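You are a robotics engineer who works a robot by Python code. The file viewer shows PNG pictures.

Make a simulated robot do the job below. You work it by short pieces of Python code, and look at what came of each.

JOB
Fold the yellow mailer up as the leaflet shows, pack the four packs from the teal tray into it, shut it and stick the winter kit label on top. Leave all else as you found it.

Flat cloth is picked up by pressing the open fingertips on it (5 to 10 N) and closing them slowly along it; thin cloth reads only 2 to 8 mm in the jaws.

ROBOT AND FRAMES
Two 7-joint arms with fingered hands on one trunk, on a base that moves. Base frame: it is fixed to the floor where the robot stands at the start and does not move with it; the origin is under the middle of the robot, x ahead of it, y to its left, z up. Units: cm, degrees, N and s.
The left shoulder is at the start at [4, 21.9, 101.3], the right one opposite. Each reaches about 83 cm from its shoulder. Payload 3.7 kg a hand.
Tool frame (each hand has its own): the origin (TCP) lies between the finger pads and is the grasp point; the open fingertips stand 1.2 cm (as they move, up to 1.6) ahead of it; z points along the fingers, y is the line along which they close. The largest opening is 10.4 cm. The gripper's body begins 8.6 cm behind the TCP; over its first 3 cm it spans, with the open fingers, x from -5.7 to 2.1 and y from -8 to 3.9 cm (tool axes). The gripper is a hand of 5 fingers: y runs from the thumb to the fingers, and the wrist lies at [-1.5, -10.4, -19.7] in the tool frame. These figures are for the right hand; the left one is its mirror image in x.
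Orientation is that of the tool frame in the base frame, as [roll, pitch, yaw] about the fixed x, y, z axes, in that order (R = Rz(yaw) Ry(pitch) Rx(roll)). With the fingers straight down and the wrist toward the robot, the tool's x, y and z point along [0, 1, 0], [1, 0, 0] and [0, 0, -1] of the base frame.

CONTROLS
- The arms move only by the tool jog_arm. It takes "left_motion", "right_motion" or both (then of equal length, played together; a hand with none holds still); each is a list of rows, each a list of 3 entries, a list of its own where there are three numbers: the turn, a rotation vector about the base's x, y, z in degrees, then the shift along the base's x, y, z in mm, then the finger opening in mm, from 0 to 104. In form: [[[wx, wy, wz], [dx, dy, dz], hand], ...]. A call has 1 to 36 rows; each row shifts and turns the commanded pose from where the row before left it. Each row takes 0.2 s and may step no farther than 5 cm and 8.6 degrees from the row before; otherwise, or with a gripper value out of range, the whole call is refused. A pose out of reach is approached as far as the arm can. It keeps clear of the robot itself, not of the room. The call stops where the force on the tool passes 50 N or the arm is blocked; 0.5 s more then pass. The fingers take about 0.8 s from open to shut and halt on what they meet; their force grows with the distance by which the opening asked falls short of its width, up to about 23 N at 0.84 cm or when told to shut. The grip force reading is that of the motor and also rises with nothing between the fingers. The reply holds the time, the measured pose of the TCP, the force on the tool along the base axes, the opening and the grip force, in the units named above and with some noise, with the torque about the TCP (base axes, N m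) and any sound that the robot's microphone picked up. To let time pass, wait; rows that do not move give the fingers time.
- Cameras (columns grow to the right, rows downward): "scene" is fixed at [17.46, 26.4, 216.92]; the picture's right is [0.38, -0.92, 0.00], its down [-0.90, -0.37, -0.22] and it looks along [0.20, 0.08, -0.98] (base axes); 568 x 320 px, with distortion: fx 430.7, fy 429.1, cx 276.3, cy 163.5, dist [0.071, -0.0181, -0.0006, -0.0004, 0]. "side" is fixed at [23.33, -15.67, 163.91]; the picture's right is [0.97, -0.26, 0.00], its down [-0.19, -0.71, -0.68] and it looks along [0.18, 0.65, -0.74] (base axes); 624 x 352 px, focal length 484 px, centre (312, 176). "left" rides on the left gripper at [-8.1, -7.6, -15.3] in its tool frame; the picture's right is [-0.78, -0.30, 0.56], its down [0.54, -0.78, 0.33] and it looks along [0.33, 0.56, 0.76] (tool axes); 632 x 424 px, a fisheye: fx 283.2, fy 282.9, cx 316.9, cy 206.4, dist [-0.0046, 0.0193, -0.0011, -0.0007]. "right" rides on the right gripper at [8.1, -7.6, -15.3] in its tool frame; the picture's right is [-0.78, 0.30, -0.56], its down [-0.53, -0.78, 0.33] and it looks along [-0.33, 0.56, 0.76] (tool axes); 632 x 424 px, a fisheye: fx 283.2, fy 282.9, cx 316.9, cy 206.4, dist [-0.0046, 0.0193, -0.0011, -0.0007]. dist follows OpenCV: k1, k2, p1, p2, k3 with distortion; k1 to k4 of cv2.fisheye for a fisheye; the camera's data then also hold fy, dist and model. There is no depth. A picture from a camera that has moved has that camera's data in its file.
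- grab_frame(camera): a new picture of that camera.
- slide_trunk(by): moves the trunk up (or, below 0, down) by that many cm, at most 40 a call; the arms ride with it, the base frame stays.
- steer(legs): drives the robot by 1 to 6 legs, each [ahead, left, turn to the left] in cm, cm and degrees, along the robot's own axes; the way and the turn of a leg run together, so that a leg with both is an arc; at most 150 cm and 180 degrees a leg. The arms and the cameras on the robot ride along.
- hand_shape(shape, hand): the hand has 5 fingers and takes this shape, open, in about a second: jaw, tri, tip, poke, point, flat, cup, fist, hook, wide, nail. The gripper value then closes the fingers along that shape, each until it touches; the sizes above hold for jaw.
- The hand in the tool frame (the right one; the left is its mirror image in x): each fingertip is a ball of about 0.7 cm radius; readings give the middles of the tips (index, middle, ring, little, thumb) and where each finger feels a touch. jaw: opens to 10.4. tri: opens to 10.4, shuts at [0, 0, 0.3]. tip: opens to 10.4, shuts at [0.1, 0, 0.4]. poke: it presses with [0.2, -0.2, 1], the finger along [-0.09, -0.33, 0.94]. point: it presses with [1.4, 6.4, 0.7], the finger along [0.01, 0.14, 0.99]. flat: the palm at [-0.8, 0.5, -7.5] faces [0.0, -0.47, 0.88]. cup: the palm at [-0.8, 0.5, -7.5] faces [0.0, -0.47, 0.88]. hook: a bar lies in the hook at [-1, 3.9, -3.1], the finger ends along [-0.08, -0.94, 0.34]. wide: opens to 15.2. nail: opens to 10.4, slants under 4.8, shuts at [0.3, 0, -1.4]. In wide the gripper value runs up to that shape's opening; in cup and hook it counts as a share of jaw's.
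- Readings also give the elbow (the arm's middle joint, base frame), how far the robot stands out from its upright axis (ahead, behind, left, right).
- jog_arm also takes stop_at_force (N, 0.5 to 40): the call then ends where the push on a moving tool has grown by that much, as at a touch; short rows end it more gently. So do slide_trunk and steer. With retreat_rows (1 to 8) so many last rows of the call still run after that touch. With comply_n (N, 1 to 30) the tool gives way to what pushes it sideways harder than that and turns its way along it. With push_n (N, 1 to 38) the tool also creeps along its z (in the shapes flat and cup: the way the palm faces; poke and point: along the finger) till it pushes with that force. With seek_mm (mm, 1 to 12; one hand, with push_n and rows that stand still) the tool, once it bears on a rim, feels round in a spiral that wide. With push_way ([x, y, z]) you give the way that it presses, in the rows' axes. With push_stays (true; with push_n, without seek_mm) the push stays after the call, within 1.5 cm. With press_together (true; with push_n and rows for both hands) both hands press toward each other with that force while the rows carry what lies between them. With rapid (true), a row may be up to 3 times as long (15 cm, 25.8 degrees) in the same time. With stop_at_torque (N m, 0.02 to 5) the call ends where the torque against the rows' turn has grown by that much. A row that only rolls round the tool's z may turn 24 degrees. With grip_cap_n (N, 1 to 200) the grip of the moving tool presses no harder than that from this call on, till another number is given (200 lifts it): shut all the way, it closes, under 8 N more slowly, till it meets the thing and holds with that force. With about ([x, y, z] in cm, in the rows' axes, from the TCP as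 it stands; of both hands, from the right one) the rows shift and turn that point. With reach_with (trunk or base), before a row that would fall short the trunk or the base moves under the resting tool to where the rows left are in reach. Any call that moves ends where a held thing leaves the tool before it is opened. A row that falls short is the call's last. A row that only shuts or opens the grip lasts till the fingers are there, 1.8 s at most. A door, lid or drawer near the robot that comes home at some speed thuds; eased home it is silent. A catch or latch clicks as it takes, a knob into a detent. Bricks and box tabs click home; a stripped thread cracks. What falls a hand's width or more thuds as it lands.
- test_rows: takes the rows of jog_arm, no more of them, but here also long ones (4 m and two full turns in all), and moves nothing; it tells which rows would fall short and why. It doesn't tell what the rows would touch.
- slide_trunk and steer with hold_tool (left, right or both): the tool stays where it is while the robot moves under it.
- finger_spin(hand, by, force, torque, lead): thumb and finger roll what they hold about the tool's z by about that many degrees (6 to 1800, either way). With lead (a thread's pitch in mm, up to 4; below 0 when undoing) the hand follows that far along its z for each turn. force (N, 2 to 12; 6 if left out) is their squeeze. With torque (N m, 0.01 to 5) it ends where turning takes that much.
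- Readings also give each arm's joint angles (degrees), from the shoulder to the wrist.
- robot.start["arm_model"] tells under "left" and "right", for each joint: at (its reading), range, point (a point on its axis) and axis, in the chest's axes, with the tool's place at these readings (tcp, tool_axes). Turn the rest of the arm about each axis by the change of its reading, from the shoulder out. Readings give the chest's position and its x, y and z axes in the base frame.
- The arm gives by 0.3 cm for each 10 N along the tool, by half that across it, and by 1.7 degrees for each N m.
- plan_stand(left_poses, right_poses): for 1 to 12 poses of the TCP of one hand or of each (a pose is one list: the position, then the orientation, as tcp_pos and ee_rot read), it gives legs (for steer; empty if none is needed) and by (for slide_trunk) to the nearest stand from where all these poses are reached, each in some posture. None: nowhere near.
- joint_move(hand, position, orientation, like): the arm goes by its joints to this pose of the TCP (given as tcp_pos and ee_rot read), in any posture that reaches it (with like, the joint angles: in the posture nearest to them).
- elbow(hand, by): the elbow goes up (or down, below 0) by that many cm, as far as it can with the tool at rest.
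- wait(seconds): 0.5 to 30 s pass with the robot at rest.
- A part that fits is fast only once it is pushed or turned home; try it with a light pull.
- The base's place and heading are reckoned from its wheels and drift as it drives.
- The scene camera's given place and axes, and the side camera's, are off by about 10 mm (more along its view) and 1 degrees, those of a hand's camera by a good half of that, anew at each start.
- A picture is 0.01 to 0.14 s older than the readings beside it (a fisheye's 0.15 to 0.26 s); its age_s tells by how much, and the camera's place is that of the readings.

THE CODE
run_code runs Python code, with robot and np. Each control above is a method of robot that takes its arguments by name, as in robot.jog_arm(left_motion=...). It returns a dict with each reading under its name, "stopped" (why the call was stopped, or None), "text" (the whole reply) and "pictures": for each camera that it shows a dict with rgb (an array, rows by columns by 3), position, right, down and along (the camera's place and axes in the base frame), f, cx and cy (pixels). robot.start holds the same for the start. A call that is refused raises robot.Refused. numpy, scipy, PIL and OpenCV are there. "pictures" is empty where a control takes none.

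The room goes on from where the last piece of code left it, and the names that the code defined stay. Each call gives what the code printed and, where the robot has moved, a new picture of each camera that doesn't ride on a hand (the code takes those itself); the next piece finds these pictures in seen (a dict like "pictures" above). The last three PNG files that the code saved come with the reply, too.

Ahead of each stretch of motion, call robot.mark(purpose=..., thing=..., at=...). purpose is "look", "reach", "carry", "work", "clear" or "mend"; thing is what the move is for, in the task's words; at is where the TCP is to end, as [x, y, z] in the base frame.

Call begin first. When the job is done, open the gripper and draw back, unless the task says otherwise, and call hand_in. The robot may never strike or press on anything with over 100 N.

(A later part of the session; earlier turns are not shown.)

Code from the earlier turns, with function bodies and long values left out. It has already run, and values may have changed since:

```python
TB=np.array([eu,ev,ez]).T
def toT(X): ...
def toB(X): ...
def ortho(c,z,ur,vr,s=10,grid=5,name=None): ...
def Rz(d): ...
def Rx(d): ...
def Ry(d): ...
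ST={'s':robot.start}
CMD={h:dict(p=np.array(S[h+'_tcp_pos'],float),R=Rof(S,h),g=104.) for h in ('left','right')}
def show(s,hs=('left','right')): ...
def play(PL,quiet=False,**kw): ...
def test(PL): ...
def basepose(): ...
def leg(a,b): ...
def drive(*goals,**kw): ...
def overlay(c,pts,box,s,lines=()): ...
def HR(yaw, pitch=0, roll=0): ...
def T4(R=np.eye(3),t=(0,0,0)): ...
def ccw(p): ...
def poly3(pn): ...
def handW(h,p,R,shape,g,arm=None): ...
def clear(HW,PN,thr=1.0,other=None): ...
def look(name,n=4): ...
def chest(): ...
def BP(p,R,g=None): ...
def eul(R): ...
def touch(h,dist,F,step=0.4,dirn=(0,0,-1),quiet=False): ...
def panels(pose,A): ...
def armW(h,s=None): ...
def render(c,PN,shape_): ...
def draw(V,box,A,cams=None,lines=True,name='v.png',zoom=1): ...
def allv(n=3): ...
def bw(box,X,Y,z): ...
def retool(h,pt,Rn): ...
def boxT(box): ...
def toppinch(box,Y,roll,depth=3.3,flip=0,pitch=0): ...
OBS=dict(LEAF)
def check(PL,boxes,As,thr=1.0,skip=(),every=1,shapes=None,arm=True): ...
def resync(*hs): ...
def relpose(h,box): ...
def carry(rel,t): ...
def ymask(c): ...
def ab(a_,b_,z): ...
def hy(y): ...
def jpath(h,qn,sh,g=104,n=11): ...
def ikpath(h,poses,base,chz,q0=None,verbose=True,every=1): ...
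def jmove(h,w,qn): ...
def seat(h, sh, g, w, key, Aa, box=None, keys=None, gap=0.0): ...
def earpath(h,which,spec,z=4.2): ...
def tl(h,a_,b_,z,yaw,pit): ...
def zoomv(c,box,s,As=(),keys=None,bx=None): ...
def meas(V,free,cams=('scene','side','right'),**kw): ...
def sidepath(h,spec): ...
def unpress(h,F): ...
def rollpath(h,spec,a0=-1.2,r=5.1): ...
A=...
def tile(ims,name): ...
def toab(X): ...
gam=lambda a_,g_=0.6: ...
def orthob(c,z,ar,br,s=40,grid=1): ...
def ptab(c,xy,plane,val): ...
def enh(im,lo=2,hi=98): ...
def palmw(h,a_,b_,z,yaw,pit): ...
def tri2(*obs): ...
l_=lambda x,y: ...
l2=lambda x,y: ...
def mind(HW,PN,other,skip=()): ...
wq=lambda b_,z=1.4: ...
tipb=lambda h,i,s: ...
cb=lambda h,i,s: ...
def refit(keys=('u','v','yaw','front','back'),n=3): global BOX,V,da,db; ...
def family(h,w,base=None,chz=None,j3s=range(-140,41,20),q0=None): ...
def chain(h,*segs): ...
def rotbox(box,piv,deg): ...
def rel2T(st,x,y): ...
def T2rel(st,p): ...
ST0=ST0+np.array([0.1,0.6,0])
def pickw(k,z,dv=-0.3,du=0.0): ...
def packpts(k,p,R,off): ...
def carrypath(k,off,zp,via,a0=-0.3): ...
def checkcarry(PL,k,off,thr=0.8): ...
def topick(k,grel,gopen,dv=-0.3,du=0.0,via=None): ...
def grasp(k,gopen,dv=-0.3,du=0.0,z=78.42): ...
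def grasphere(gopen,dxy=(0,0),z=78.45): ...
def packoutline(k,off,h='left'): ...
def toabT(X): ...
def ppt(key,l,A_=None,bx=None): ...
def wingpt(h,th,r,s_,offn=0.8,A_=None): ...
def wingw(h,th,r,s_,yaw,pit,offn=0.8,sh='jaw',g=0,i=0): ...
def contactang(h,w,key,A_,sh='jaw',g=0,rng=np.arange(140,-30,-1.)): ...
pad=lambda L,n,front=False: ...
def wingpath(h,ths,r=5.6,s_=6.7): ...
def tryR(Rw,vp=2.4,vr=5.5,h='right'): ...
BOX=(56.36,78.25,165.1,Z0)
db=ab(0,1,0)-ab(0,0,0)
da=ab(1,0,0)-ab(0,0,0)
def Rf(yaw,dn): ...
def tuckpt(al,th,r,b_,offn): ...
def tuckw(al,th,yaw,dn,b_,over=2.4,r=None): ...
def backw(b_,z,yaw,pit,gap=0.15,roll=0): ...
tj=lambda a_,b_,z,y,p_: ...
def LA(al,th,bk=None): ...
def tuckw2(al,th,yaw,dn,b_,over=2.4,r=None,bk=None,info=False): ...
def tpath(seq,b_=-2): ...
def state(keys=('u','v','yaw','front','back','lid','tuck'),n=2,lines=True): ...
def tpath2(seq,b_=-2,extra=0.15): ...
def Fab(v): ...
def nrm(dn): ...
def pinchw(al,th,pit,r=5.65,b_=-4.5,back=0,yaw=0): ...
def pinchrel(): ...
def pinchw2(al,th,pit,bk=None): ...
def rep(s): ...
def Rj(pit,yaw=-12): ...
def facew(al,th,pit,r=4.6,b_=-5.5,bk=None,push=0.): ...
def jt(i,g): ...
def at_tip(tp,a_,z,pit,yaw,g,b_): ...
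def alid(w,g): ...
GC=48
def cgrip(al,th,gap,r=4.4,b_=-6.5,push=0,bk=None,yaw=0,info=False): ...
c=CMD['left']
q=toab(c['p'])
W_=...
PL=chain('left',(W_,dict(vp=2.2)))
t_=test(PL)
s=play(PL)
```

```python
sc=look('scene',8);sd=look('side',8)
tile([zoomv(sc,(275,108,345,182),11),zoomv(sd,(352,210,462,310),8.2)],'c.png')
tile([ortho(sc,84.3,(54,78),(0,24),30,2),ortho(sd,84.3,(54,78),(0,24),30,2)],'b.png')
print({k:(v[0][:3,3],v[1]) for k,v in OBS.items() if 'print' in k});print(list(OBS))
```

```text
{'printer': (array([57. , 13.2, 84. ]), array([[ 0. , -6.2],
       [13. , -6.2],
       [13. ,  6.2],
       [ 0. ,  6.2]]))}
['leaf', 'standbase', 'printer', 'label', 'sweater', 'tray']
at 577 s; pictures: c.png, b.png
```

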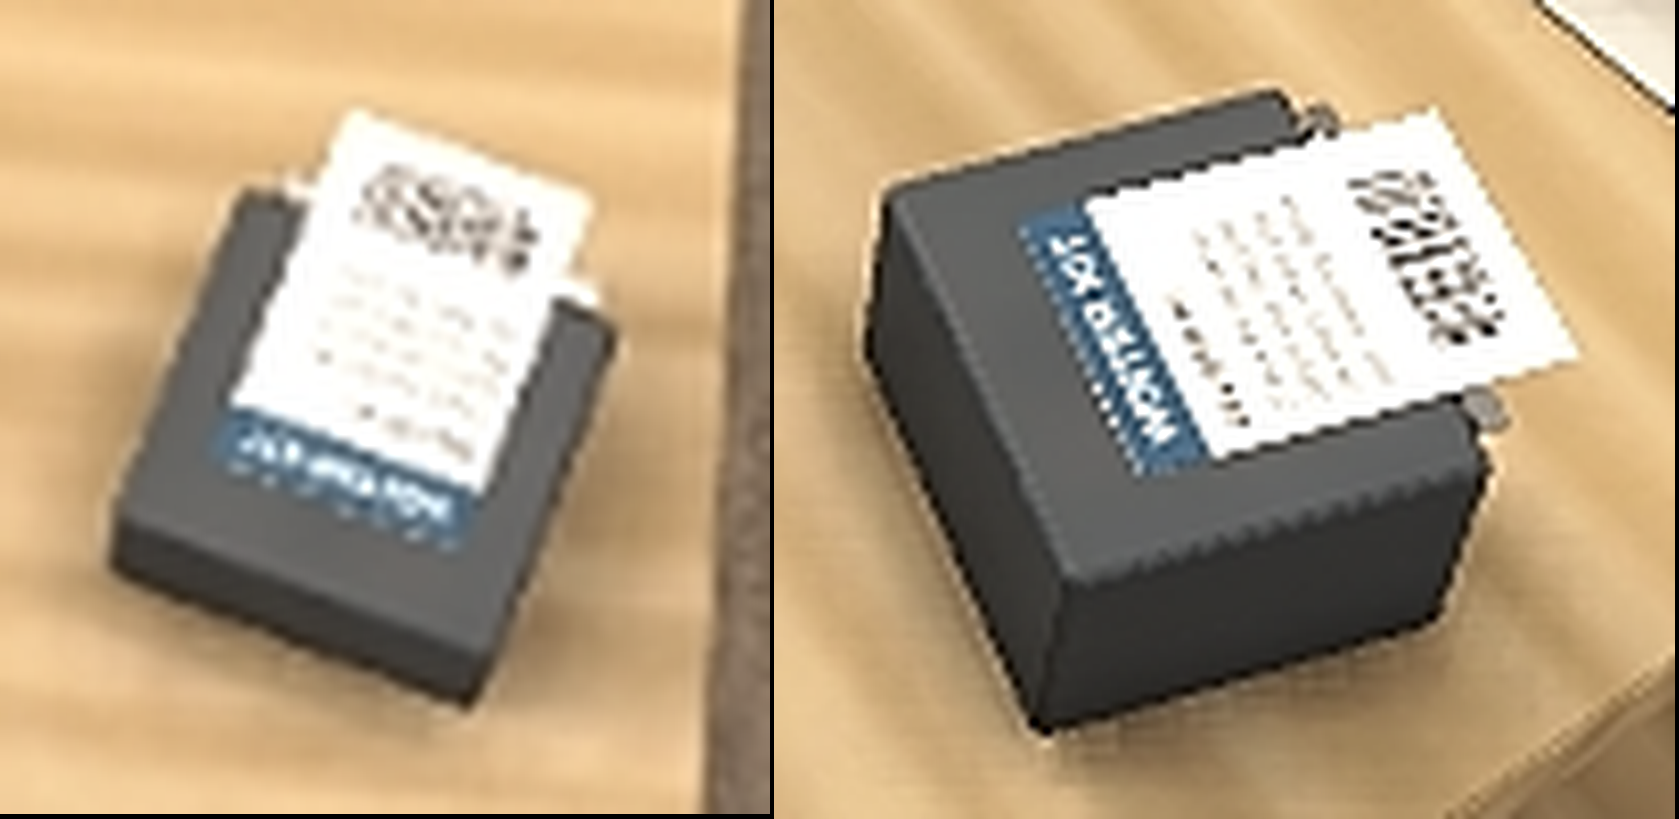

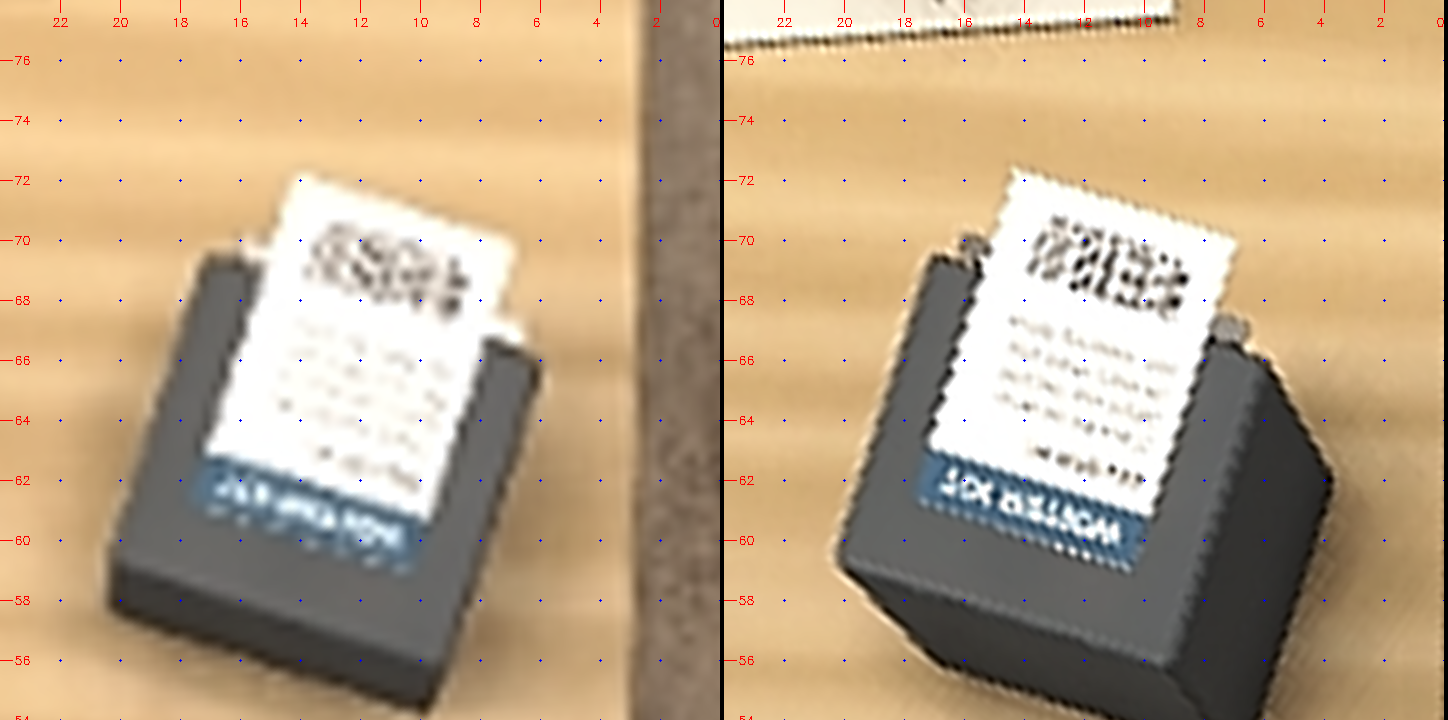

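```python
LC=np.array([69.9,6.85,84.3]);LY=-16.9
def lab(e1,e2,z): return LC+Rz(LY)@[e1,e2,z]
OBS['printer']=(T4(Rz(LY),lab(-14.1,3.8,-0.2)),ccw([[0,-5.6],[11.2,-5.6],[11.2,5.6],[0,5.6]]))
OBS['prfar']=(T4(Rz(LY)@Ry(90),lab(-3.0,3.8,-0.2)),ccw([[0,-5.6],[7.2,-5.6],[7.2,5.6],[0,5.6]]))
OBS['prright']=(T4(Rz(LY)@Rx(-90),lab(-14.1,-1.7,-0.2)),ccw([[0,0],[11.2,0],[11.2,7.2],[0,7.2]]))
OBS['label']=(T4(Rz(LY),lab(-11.4,0,0)),ccw([[0,0],[11.4,0],[11.4,7.6],[0,7.6]]))
def pickL(pit,yaw=0,e1=-1.4,e2=1.6,z=0,back=0):
    R=HR(LY+90+yaw,pit);return (lab(e1,e2-back,z)-R@[0,0,0.3],R)
print(ST['s']['chest position'],[k for k in ST['s'] if 'trunk' in k or 'stands' in k],ST['s'].get('trunk travel'))
for base in((11,22,10),(11,16,15),(11,25,20),(11,12,5),(12,20,25)):
  for chz in (119,109):
    out=[]
    for pit in(65,78):
        k=ikpath('right',[pickL(pit)],base,chz,[44,26,-40,47,138,-70,-96],False)[0];out.append((k[0].round(),np.round(k[1],1)))
    print(base,chz,out)
```

```text
[-18.44, 86.89, 118.73] ['trunk travel left (down, up)', 'stands out'] None
(11, 22, 10) 119 [(array([  33.,   30.,  -25.,   36.,  149.,  -82., -117.]), array([0., 0.])), (array([  42.,   21.,  -21.,    9.,  151., -100., -126.]), array([0.6, 1.9]))]
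(11, 22, 10) 109 [(array([  27.,   39.,  -21.,   64.,  149.,  -67., -102.]), array([0., 0.])), (array([  27.,   30.,  -13.,   53.,  152.,  -79., -108.]), array([0., 0.]))]
(11, 16, 15) 119 [(array([  24.,   31.,  -20.,   50.,  149.,  -71., -116.]), array([0., 0.])), (array([  31.,   23.,  -15.,   27.,  151.,  -90., -125.]), array([0., 0.]))]
(11, 16, 15) 109 [(array([  20.,   40.,  -17.,   74.,  149.,  -57., -102.]), array([0., 0.])), (array([  20.,   30.,   -9.,   63.,  151.,  -70., -109.]), array([0., 0.]))]
(11, 25, 20) 119 [(array([  17.,   40.,  -10.,   44.,  151.,  -83., -116.]), array([0., 0.])), (array([  31.,   32.,  -10.,   14.,  153., -104., -124.]), array([0.1, 0.2]))]
(11, 25, 20) 109 [(array([   8.,   46.,    1.,   69.,  151.,  -70., -101.]), array([0., 0.])), (array([  12.,   38.,    5.,   59.,  153.,  -81., -105.]), array([0., 0.]))]
(11, 12, 5) 119 [(array([  37.,   17.,  -31.,   37.,  145.,  -72., -118.]), array([0., 0.])), (array([  45.,    8.,  -26.,    9.,  150.,  -91., -130.]), array([0.6, 2. ]))]
(11, 12, 5) 109 [(array([  34.,   26.,  -30.,   64.,  143.,  -57., -101.]), array([0., 0.])), (array([  34.,   18.,  -24.,   53.,  149.,  -69., -112.]), array([0., 0.]))]
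(12, 20, 25) 119 [(array([   4.,   39.,   -1.,   60.,  151.,  -73., -115.]), array([0., 0.])), (array([  12.,   32.,    2.,   43.,  154.,  -89., -121.]), array([0., 0.]))]
(12, 20, 25) 109 [(array([  -3.,   44.,    9.,   81.,  149.,  -62., -100.]), array([0., 0.])), (array([   2.,   35.,   12.,   72.,  152.,  -74., -106.]), array([0., 0.]))]
at 577 s; pictures: none, as the robot has not moved
```

```python
print(ST0)
GOAL=(11.5,19,20);BASE,CHZ=chest();print(BASE,CHZ,basepose())
wpre=pickL(68,back=7);wpre=(wpre[0]+[0,0,12],wpre[1])
dR=Rz(BASE[2]-GOAL[2]);wr=(dR@(wpre[0]-[GOAL[0],GOAL[1],0])+[BASE[0],BASE[1],0],dR@wpre[1]);print(wr[0])
c=CMD['right'];p0=toT(c['p']);R0=TB.T@c['R']
W_=[(p0+1.5*da-1.5*db+[0,0,0.5],R0,0),(p0+2*da-8*db+[0,0,5],HR(54,47,5),15),((p0+2*da-8*db)*.4+wr[0]*.6+[0,0,5],HR(46,60),30),(*wr,36)]
PL=chain('right',(W_,dict(vp=3.8)));t_=test(PL);print(len(PL['right']),t_.split('\n')[0]);arms=check(PL,BOX,A,1.0);print(arms['right'][-1][0].round())
```

```text
[ 0.67  1.07 -0.87]
(np.float64(10.699370450457264), np.float64(88.17839402009929), np.float64(-14.748253894294281)) 118.73 [ 10.73  88.23 -15.  ]
[46.44 42.48 96.41]
10 every row is in reach
[  1.  45.   9.  77. 151. -70. -98.]
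at 577 s; pictures: scene, side
```

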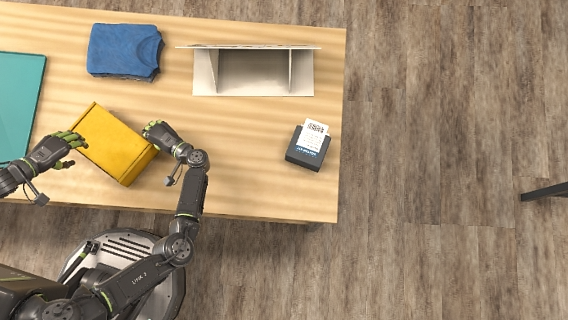

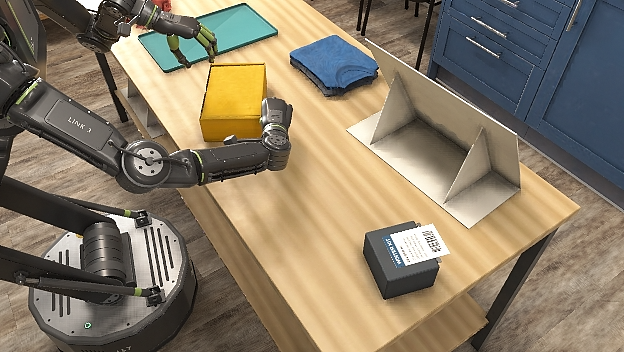

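```python
def sweep(goal,thr=3.0,extra=None):
    a0=basepose();L=leg(a0,goal);PN={**panels(BOX,A),**OBS};o=[]
    for f in np.linspace(0,1,15):
        th=np.radians(L[2]*f);S_=np.eye(2)*f if abs(L[2])<1e-3 else np.array([[np.sin(th),np.cos(th)-1],[1-np.cos(th),np.sin(th)]])/np.radians(L[2])
        d=Rz(a0[2])[:2,:2]@S_@L[:2];Q=Rz(L[2]*f);b0=np.array([a0[0],a0[1],0])
        for h in('left','right'):
            X,r,N=armW(h);X=(X-b0)@Q.T+b0+[d[0],d[1],0];c_=clear((X,r,N),PN,thr)
            if c_: o.append((round(f,2),h,c_))
    return L,o
robot.mark(purpose='clear',thing='mailer',at=list(PL['right'][-1][0]))
s=play(PL);L,o=sweep(GOAL);print(L,o)
if not o and not s['stopped']:
    robot.mark(purpose='reach',thing='winter kit label',at=list(toB(pickL(68)[0])))
    s=drive(GOAL);BASE,CHZ=chest();print(BASE,CHZ)
    c=look('right',3);cl=look('left',3)
    tile([c['rgb'],cl['rgb']],'c.png')
    tile([ortho(c,84.3,(54,78),(0,24),25,2),ortho(cl,84.3,(54,78),(0,24),25,2)],'b.png')
```

```text
t 579.4 stopped None
right T [46.45 42.38 96.48] err [ 0.01 -0.11  0.07] rot err [ 0.1  0.3 -0.3] F [-0.31  0.64 -0.3 ] w 0.93 ff 0.2 q [  3.  39.  16.  77. 141. -74. -92.]
  | right joints allow a turn about the tool's z of: [90.0, -100.0]
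[np.float64(-2.22), np.float64(-70.3), np.float64(35.1)] []
[[np.float64(-2.22), np.float64(-70.3), np.float64(35.1)]] -> [12.34 18.17 20.5 ]
t 584.4 stopped None
left T [51.12 36.33 94.26] err [0. 0. 0.] rot err [0. 0. 0.] F [ 0.09 -0.35 -0.2 ] w 4.87 ff 0.1 q [ 26.  18. -43. 132.   4. -90.  34.]
right T [67.97  1.55 96.43] err [0. 0. 0.] rot err [0. 0. 0.] F [-0.15  0.48 -0.6 ] w 1.08 ff 0.1 q [  3.  39.  16.  77. 141. -74. -92.]
(np.float64(12.283436706222323), np.float64(18.403393238319666), np.float64(20.31725053850654)) 118.75
at 587 s; pictures: scene, side, c.png, b.png
```

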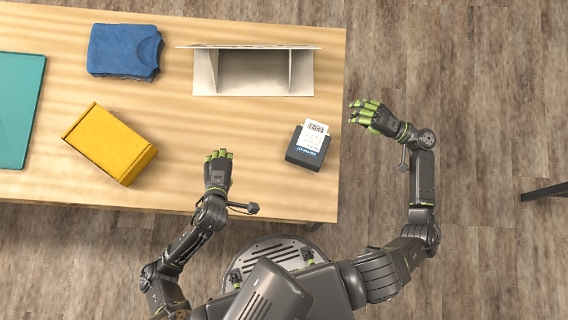

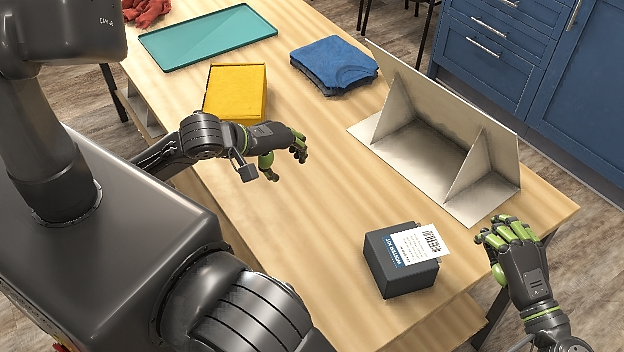

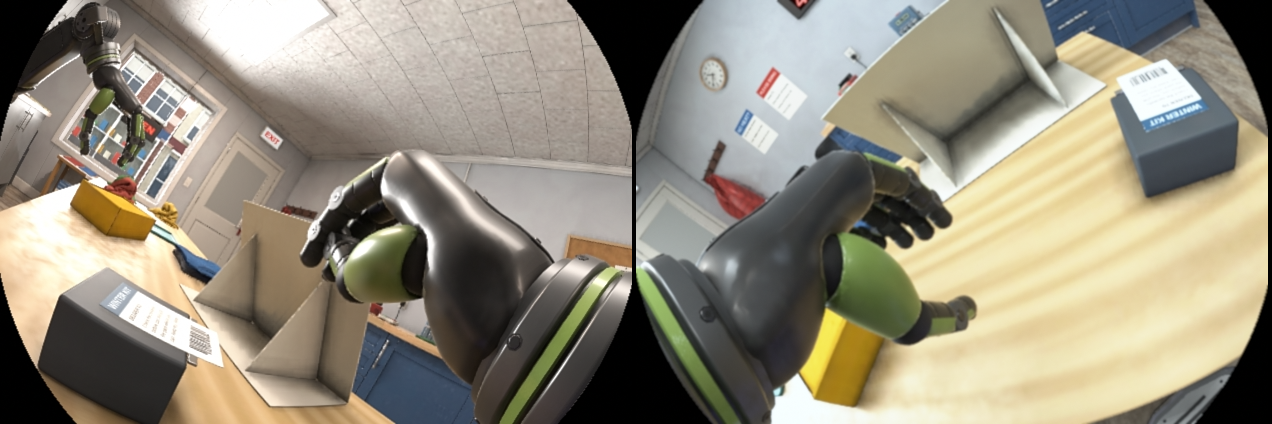

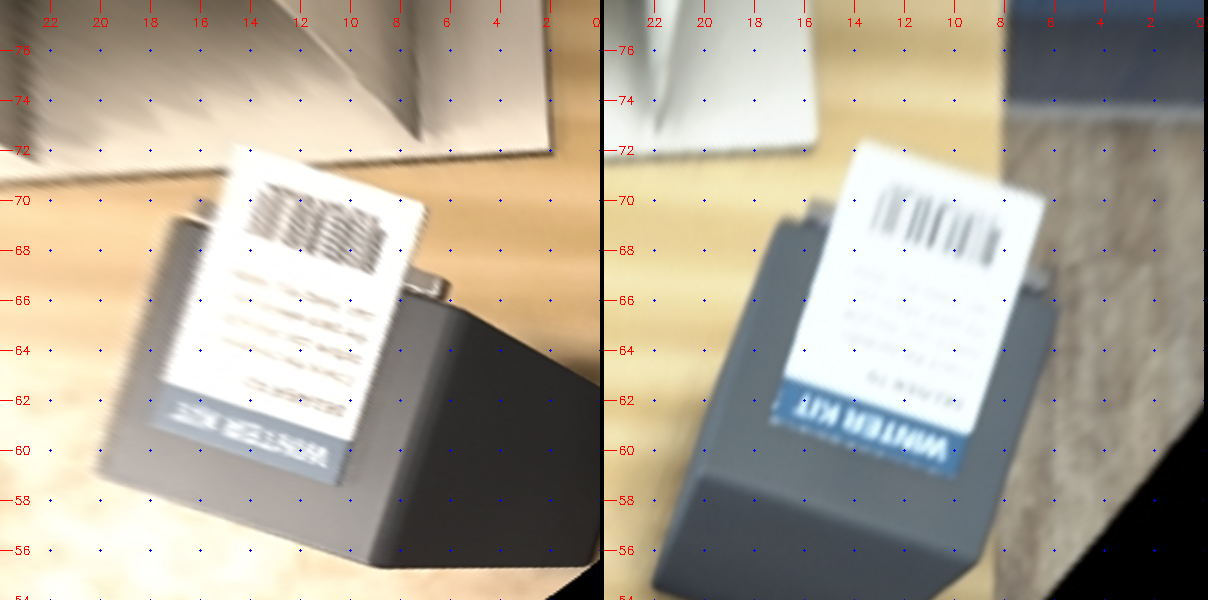

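```python
s=ST['s'];print(s['right_fingertips'],s['right_gripper_width'],s['right_finger_force'],s.get('right_touch'),CMD['right']['g']);print([round(g,1) for p,R,g in PL['right']])
sd=look('side',3)
tile([zoomv(c,(30,250,250,424),4.5),zoomv(c,(280,130,440,320),4.1)],'c.png')
tile([zoomv(cl,(470,45,620,205),5),zoomv(sd,(455,195,565,315),6.6)],'b.png')
```

```text
[[0.58, -0.37, -0.37], [-1.0, -0.67, -1.03], [-2.86, 2.58, -0.02], [-4.23, 2.78, -1.25], [-0.03, 1.87, -1.29]] 1.08 0.1 None 36.0
[np.float64(0.0), np.float64(5.6), np.float64(13.1), np.float64(17.8), np.float64(21.7), np.float64(25.5), np.float64(29.3), np.float64(32.3), np.float64(34.7), np.float64(36.0)]
at 590 s; pictures: c.png, b.png
```

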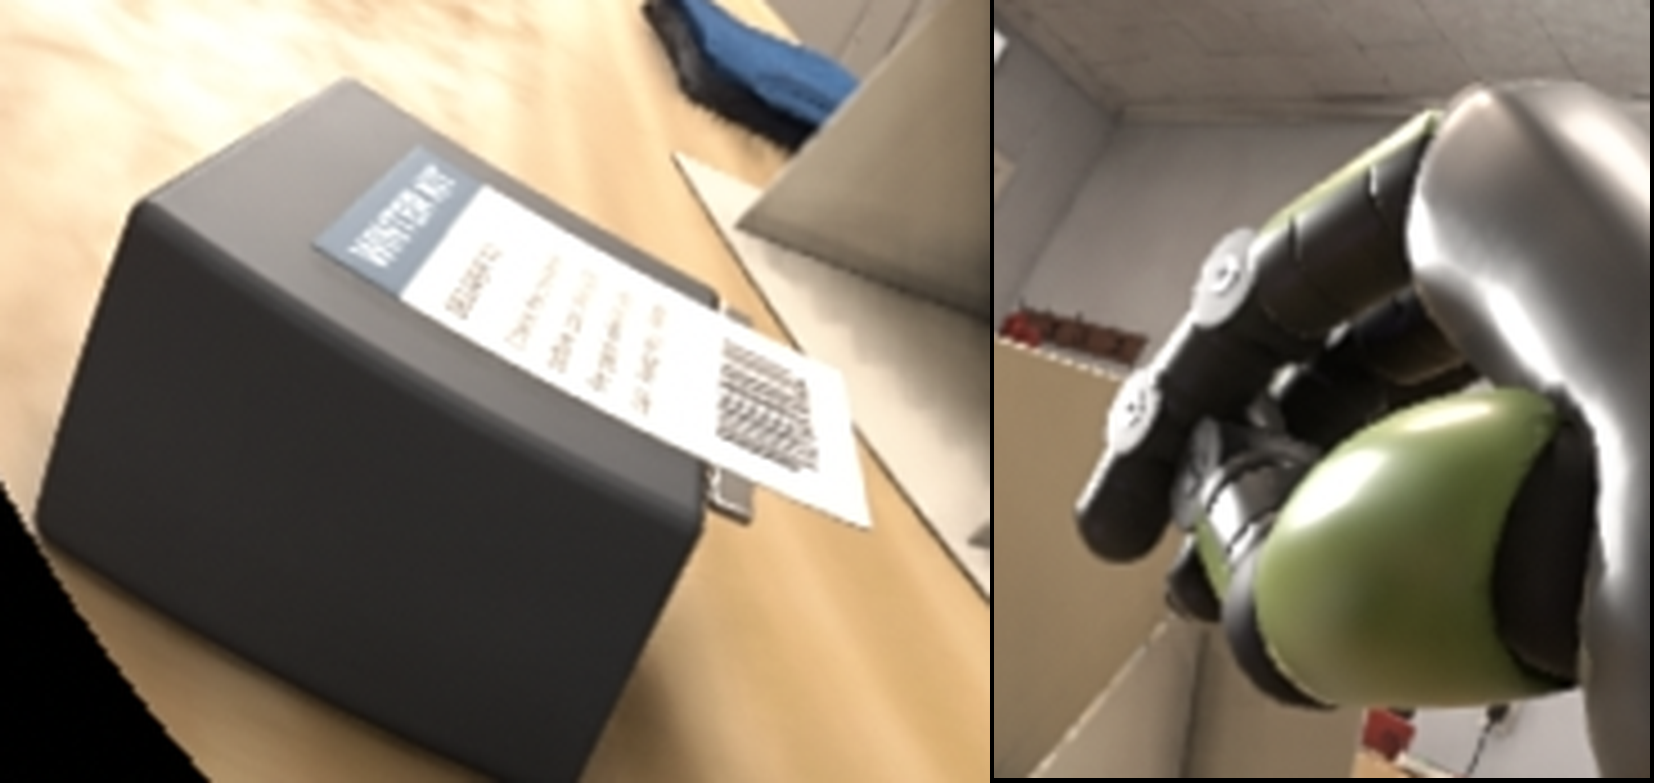

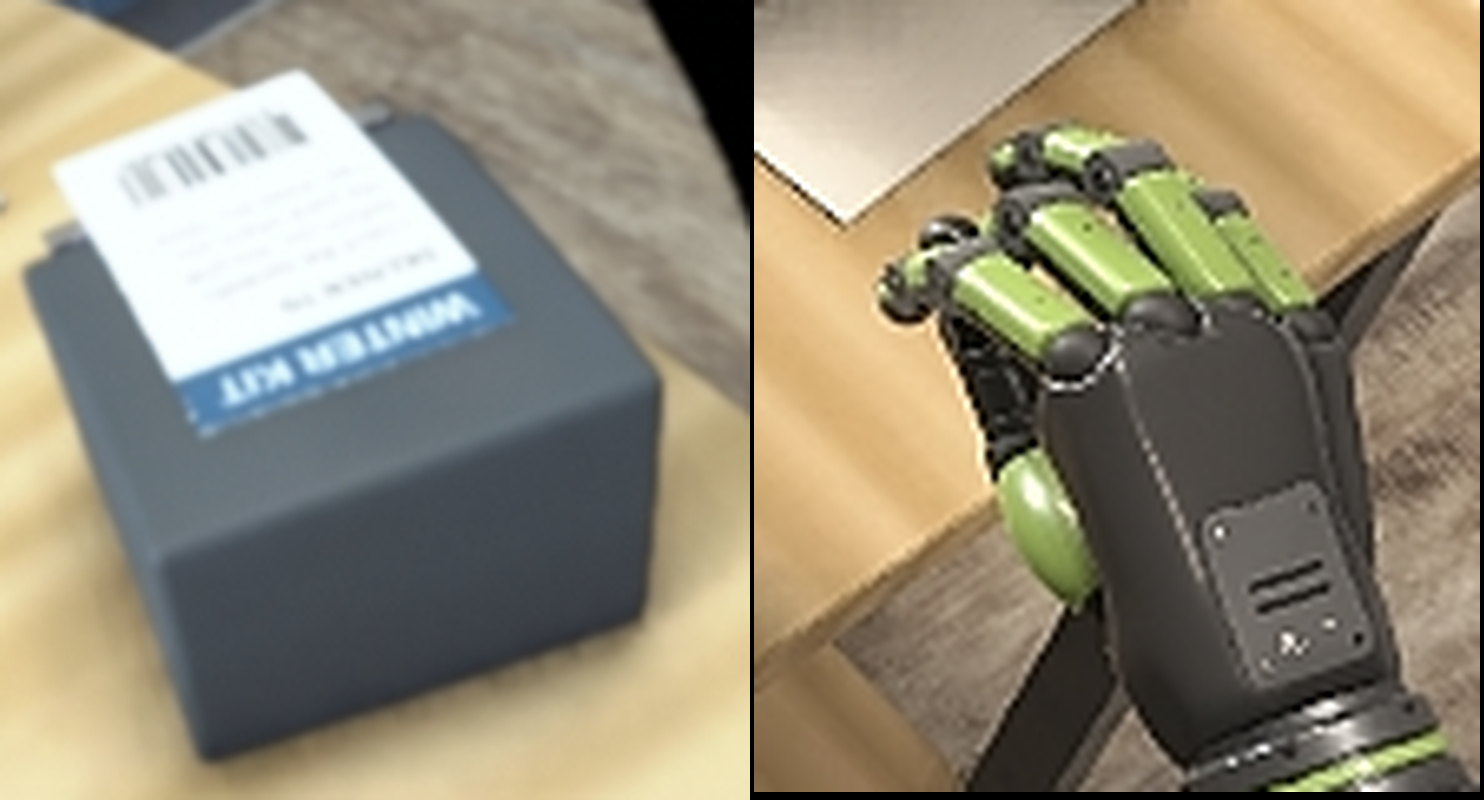

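```python
def px(box,s,xy): return (box[0]+(xy[0]+.5)/s-.5,box[1]+(xy[1]+.5)/s-.5)
for n_,r_,l_ in(('far right',(872,528),(302,68)),('far left',(838,370),(53,166)),('near right',(314,243),(514,318)),('near left',(420,147),(202,437))):
    X,e=tri2((c,px((30,250),4.5,r_)),(cl,px((470,45),5,l_)));print(n_,toT(X).round(2),e)
w1=pickL(68,back=7.5);PL=chain('right',([(w1[0]+[0,0,10],w1[1],104),(w1[0]+[0,0,5],w1[1],104)],dict(vp=1.6)));print(len(PL['right']),test(PL).split('\n')[0])
s=play(PL);print(s['right_fingertips'])
```

```text
far right [69.55  6.58 84.58] [0.02, 0.02]
far left [71.79 13.92 84.62] [0.04, 0.04]
near right [58.62 10.24 84.54] [0.08, 0.08]
near left [60.96 17.48 84.46] [0.01, 0.01]
7 every row is in reach
t 593.8 stopped None
right T [66.7   1.34 89.35] err [-0.07 -0.01 -0.06] rot err [-0.1 -0.   0. ] F [-0.48 -0.47 -0.1 ] w 9.71 ff 0.0 q [   3.   34.   16.   66.  138.  -81. -101.]
  | right joints allow a turn about the tool's z of: [110.0, -90.0]
[[0.62, 5.39, 0.34], [-1.12, 5.96, 0.46], [-2.74, 5.97, 0.0], [-4.36, 5.72, -1.94], [0.03, -5.88, 0.25]]
at 594 s; pictures: scene, side
```

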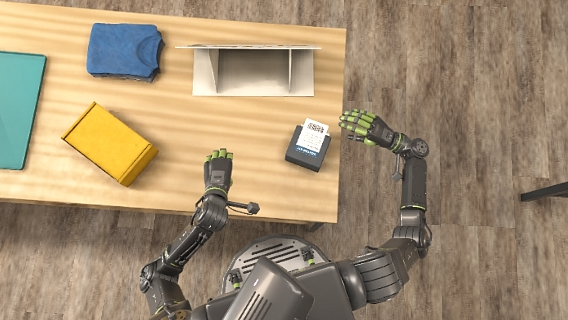

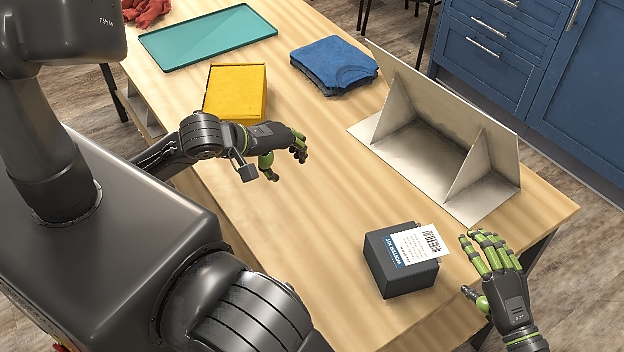

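```python
LC=np.array([69.55,6.58,84.55]);LY=-17.8
def setprinter():
    OBS['printer']=(T4(Rz(LY),lab(-14.2,3.8,-0.15)),ccw([[0,-5.6],[11.0,-5.6],[11.0,5.6],[0,5.6]]))
    OBS['prfar']=(T4(Rz(LY)@Ry(90),lab(-3.3,3.8,-0.2)),ccw([[0,-5.6],[7.2,-5.6],[7.2,5.6],[0,5.6]]))
    OBS['prright']=(T4(Rz(LY)@Rx(-90),lab(-14.2,-1.7,-0.2)),ccw([[0,0],[11.0,0],[11.0,7.2],[0,7.2]]))
    OBS['bar']=(T4(Rz(LY),lab(-3.2,3.8,-0.2)),ccw([[0,-5.0],[.6,-5.0],[.6,5.0],[0,5.0]]))
    OBS['label']=(T4(Rz(LY),lab(-11.46,0,0)),ccw([[0,0],[11.46,0],[11.46,7.64],[0,7.64]]))
setprinter();c2=look('right',3)
ls=[toB(np.vstack([poly3(OBS[k]),poly3(OBS[k])[:1]])) for k in('label','bar','printer')]
tile([overlay(c2,[],(40,180,330,424),3.6,ls),overlay(c,[],(30,250,250,424),4,ls)],'c.png')
for pit in(68,78):
  for g in(30,0):
    w=pickL(pit,e1=-1.45,e2=1.6);print(pit,g,mind(handW('right',w[0],w[1],'jaw',g),{k:OBS[k] for k in('printer','prfar','prright','bar','label')},None),clear(handW('right',w[0],w[1],'jaw',g),{},3))
```

```text
68 30 [(0.7, 'prright~thumb2'), (0.8, 'prfar~thumb2'), (1.2, 'label~middle3')] ['wrist~TABLE 0.7']
68 0 [(-0.2, 'label~index3'), (0.2, 'bar~index3'), (0.6, 'printer~index3')] ['wrist~TABLE 0.7']
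78 30 [(0.7, 'prright~thumb2'), (0.8, 'prfar~thumb2'), (1.3, 'label~index3')] ['wrist~TABLE -3.2']
78 0 [(-0.1, 'label~index3'), (0.2, 'bar~index3'), (0.6, 'printer~index3')] ['wrist~TABLE -3.2']
at 597 s; pictures: c.png
```

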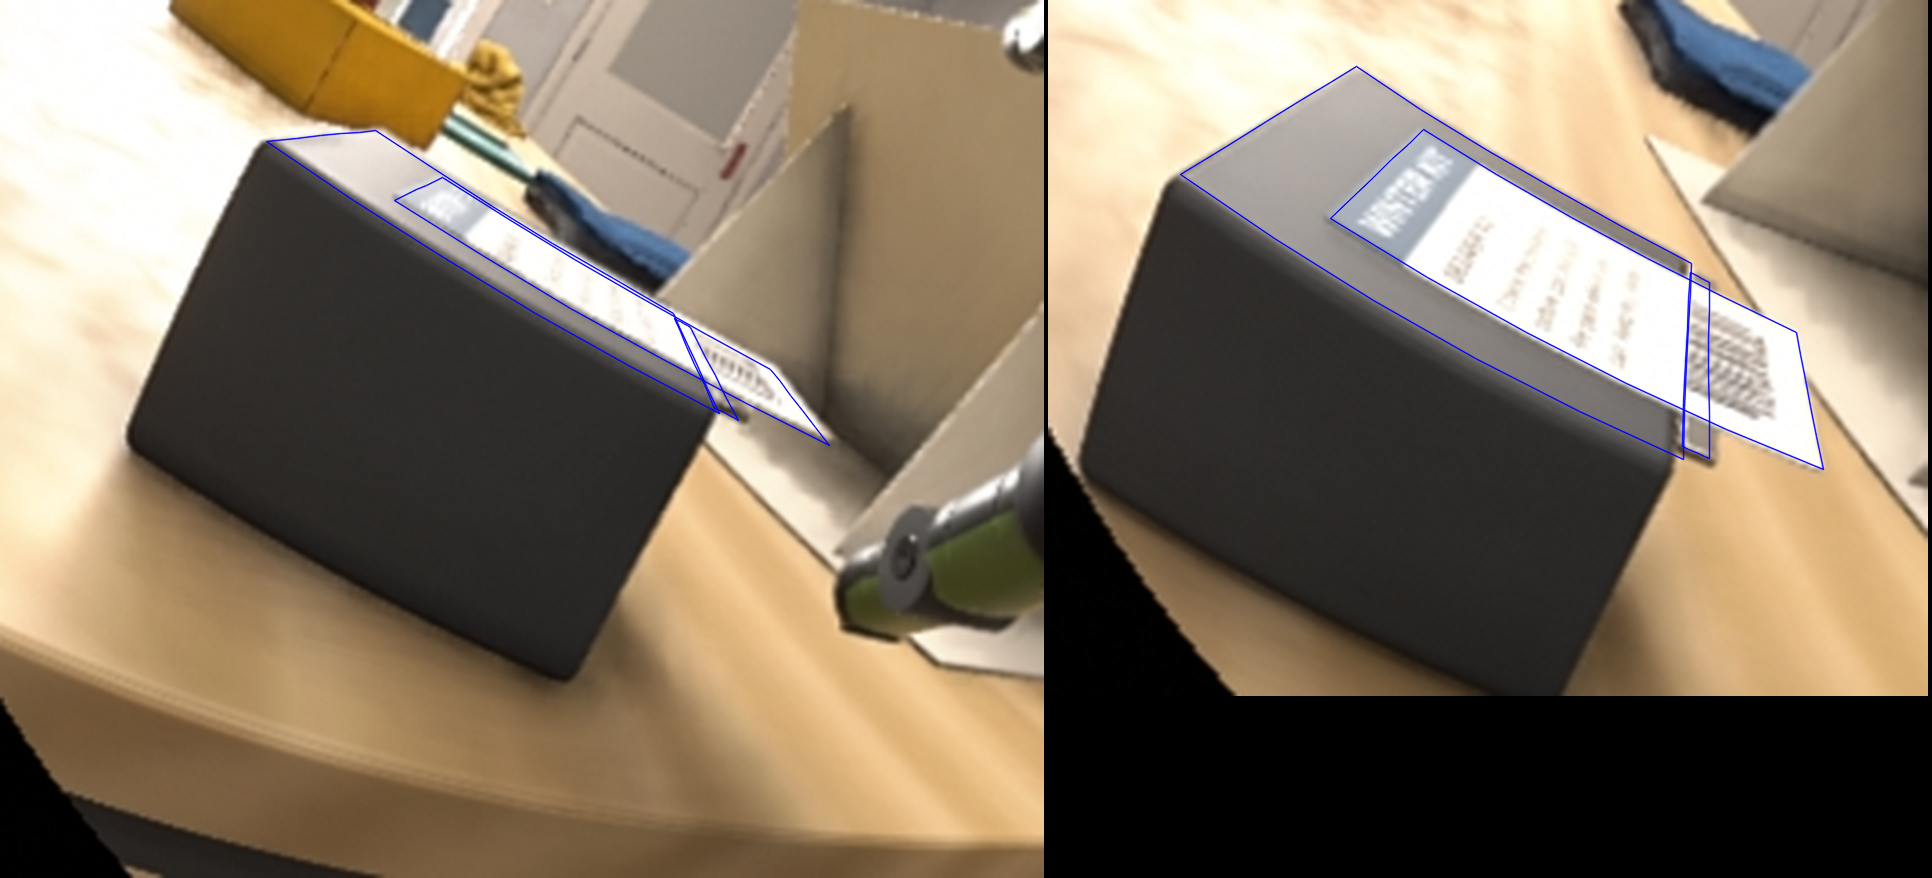

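```python
PP=70;wp=pickL(PP,e1=-1.45,e2=1.5);wa=pickL(PP,e1=-1.2,e2=1.5,back=4.5,z=0.2)
P1=chain('right',([(*wa,30),(*wp,24)],dict(vp=1.5)))['right'];t_=test({'right':P1});print(len(P1),t_.split('\n')[0],[round(g) for p,R,g in P1])
for i,(p,R,g) in enumerate(P1):
    o=mind(handW('right',toT(p),TB.T@R,'jaw',max(g,P1[max(i-1,0)][2] if i else 104)),{k:OBS[k] for k in('printer','prfar','prright','bar','label')},None)[0];print(i,o,end='; ')
if t_.startswith('every'):
    s=play({'right':P1});print(s['right_fingertips']);c3=look('right',2)
    tile([overlay(c3,[],(150,130,420,340),4,ls)],'c.png')
```

```text
8 every row is in reach [95, 77, 56, 35, 29, 27, 25, 24]
0 (5.3, 'prfar~thumb3'); 1 (4.6, 'prfar~thumb3'); 2 (3.6, 'prfar~thumb3'); 3 (2.6, 'prfar~thumb3'); 4 (1.4, 'prright~thumb3'); 5 (1.0, 'prright~thumb3'); 6 (0.8, 'prright~thumb2'); 7 (0.7, 'prright~thumb2'); t 601.1 stopped None
right T [68.43  8.15 84.65] err [-0.11 -0.03 -0.  ] rot err [-0.2 -0.  -0.2] F [ 0.26  0.76 -0.2 ] w 2.33 ff 0.1 q [  11.   26.   10.   56.  135.  -80. -110.]
  | right joints allow a turn about the tool's z of: [110.0, -80.0]
[[0.59, 1.55, 0.25], [-1.07, 1.78, 0.27], [-2.65, 2.04, -0.02], [-4.29, 2.21, -1.21], [0.16, -1.48, 0.22]]
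at 601 s; pictures: scene, side, c.png
```

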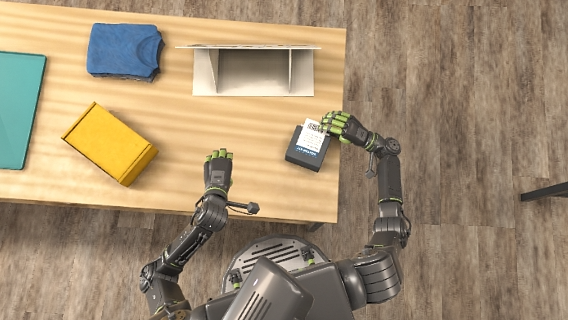

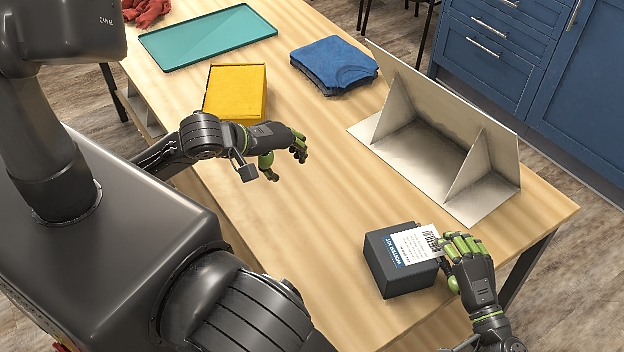

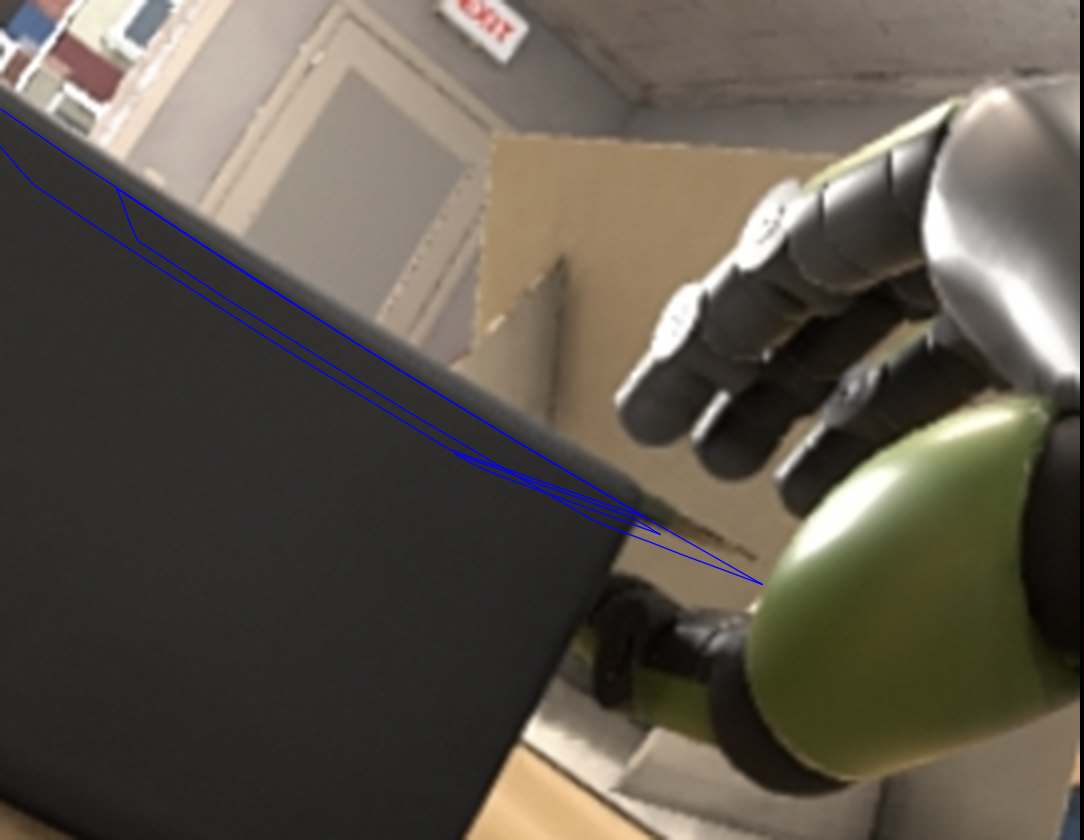

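```python
c_=CMD['right'];p=toT(c_['p'])+[0,0,0.3];R=TB.T@c_['R']
s=play({'right':[BP(p,R,14),BP(p,R,0),BP(p,R,0),BP(p,R,0)]},grip_cap_n=12);print(s['right_fingertips'])
c3=look('right',2);cl=look('left',2);sd=look('side',2)
tile([zoomv(c3,(150,130,420,340),3),zoomv(cl,(470,20,632,205),3.5),zoomv(sd,(375,205,485,305),6)],'c.png')
```

```text
t 603.1 stopped None
right T [68.46  8.25 84.9 ] err [-0.08  0.07 -0.05] rot err [-0.1  0.1  0. ] F [-0.29 -0.22  1.3 ] w 0.07 ff 12.1 q [  11.   26.   10.   57.  135.  -80. -109.]
  | left_mean force: [-0.06, -0.21, -0.09]
  | right_mean force: [-0.11, 0.45, 0.76]
  | right_touch: [[0.6, 0.07, 0.5], [-1.12, -0.02, 0.54], -, -, [0.02, -0.11, 0.11]]
  | right joints allow a turn about the tool's z of: [110.0, -80.0]
[[0.58, 0.62, 0.23], [-1.06, 0.51, 0.27], [-2.7, 0.08, -0.01], [-4.28, 0.34, -1.32], [0.02, -0.62, 0.28]]
at 603 s; pictures: scene, side
```

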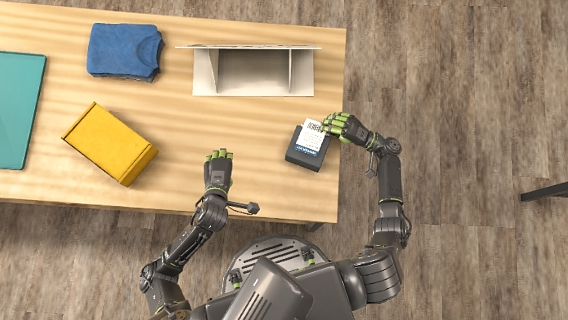

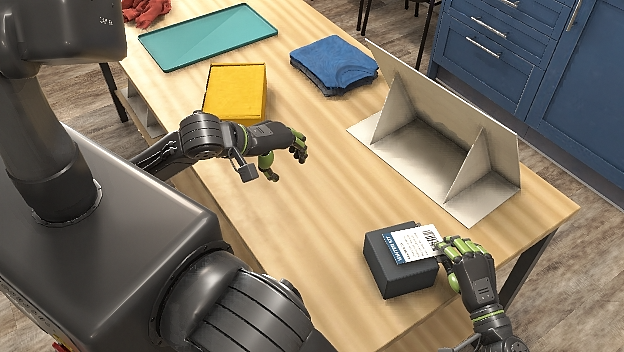

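```python
e1=Rz(LY)@[1,0,0];e2=Rz(LY)@[0,1,0]
robot.mark(purpose='carry',thing='winter kit label',at=list(toB(ab(4.3,-4.3,11))))
s=play({'right':[BP(p+e1*a_+[0,0,z],R,0) for a_,z in((0.05,0.4),(0.1,0.9),(0.15,1.6),(0.2,2.5),(0.3,3.6),(0.4,4.8))]});print(s['right_fingertips'])
c3=look('right',2);cl=look('left',2);sd=look('side',2)
tile([zoomv(c3,(100,130,420,380),2.6),zoomv(cl,(470,0,632,205),3.2),zoomv(sd,(365,190,485,305),5.5)],'e.png')
```

```text
t 605.5 stopped None
right T [68.92  8.09 89.79] err [-0.01  0.03  0.04] rot err [-0.2  0.1  0.1] F [0.48 0.15 0.3 ] w 0.07 ff 12.0 q [   8.   29.   10.   68.  136.  -74. -102.]
  | right_touch: [[0.57, 0.04, 0.26], [-1.1, -0.03, 0.27], -, -, [0.01, 0.02, 0.21]]
  | right joints allow a turn about the tool's z of: [100.0, -90.0]
[[0.63, 0.5, 0.28], [-1.06, 0.51, 0.27], [-2.7, 0.08, -0.01], [-4.28, 0.34, -1.32], [0.02, -0.62, 0.28]]
at 605 s; pictures: scene, side
```

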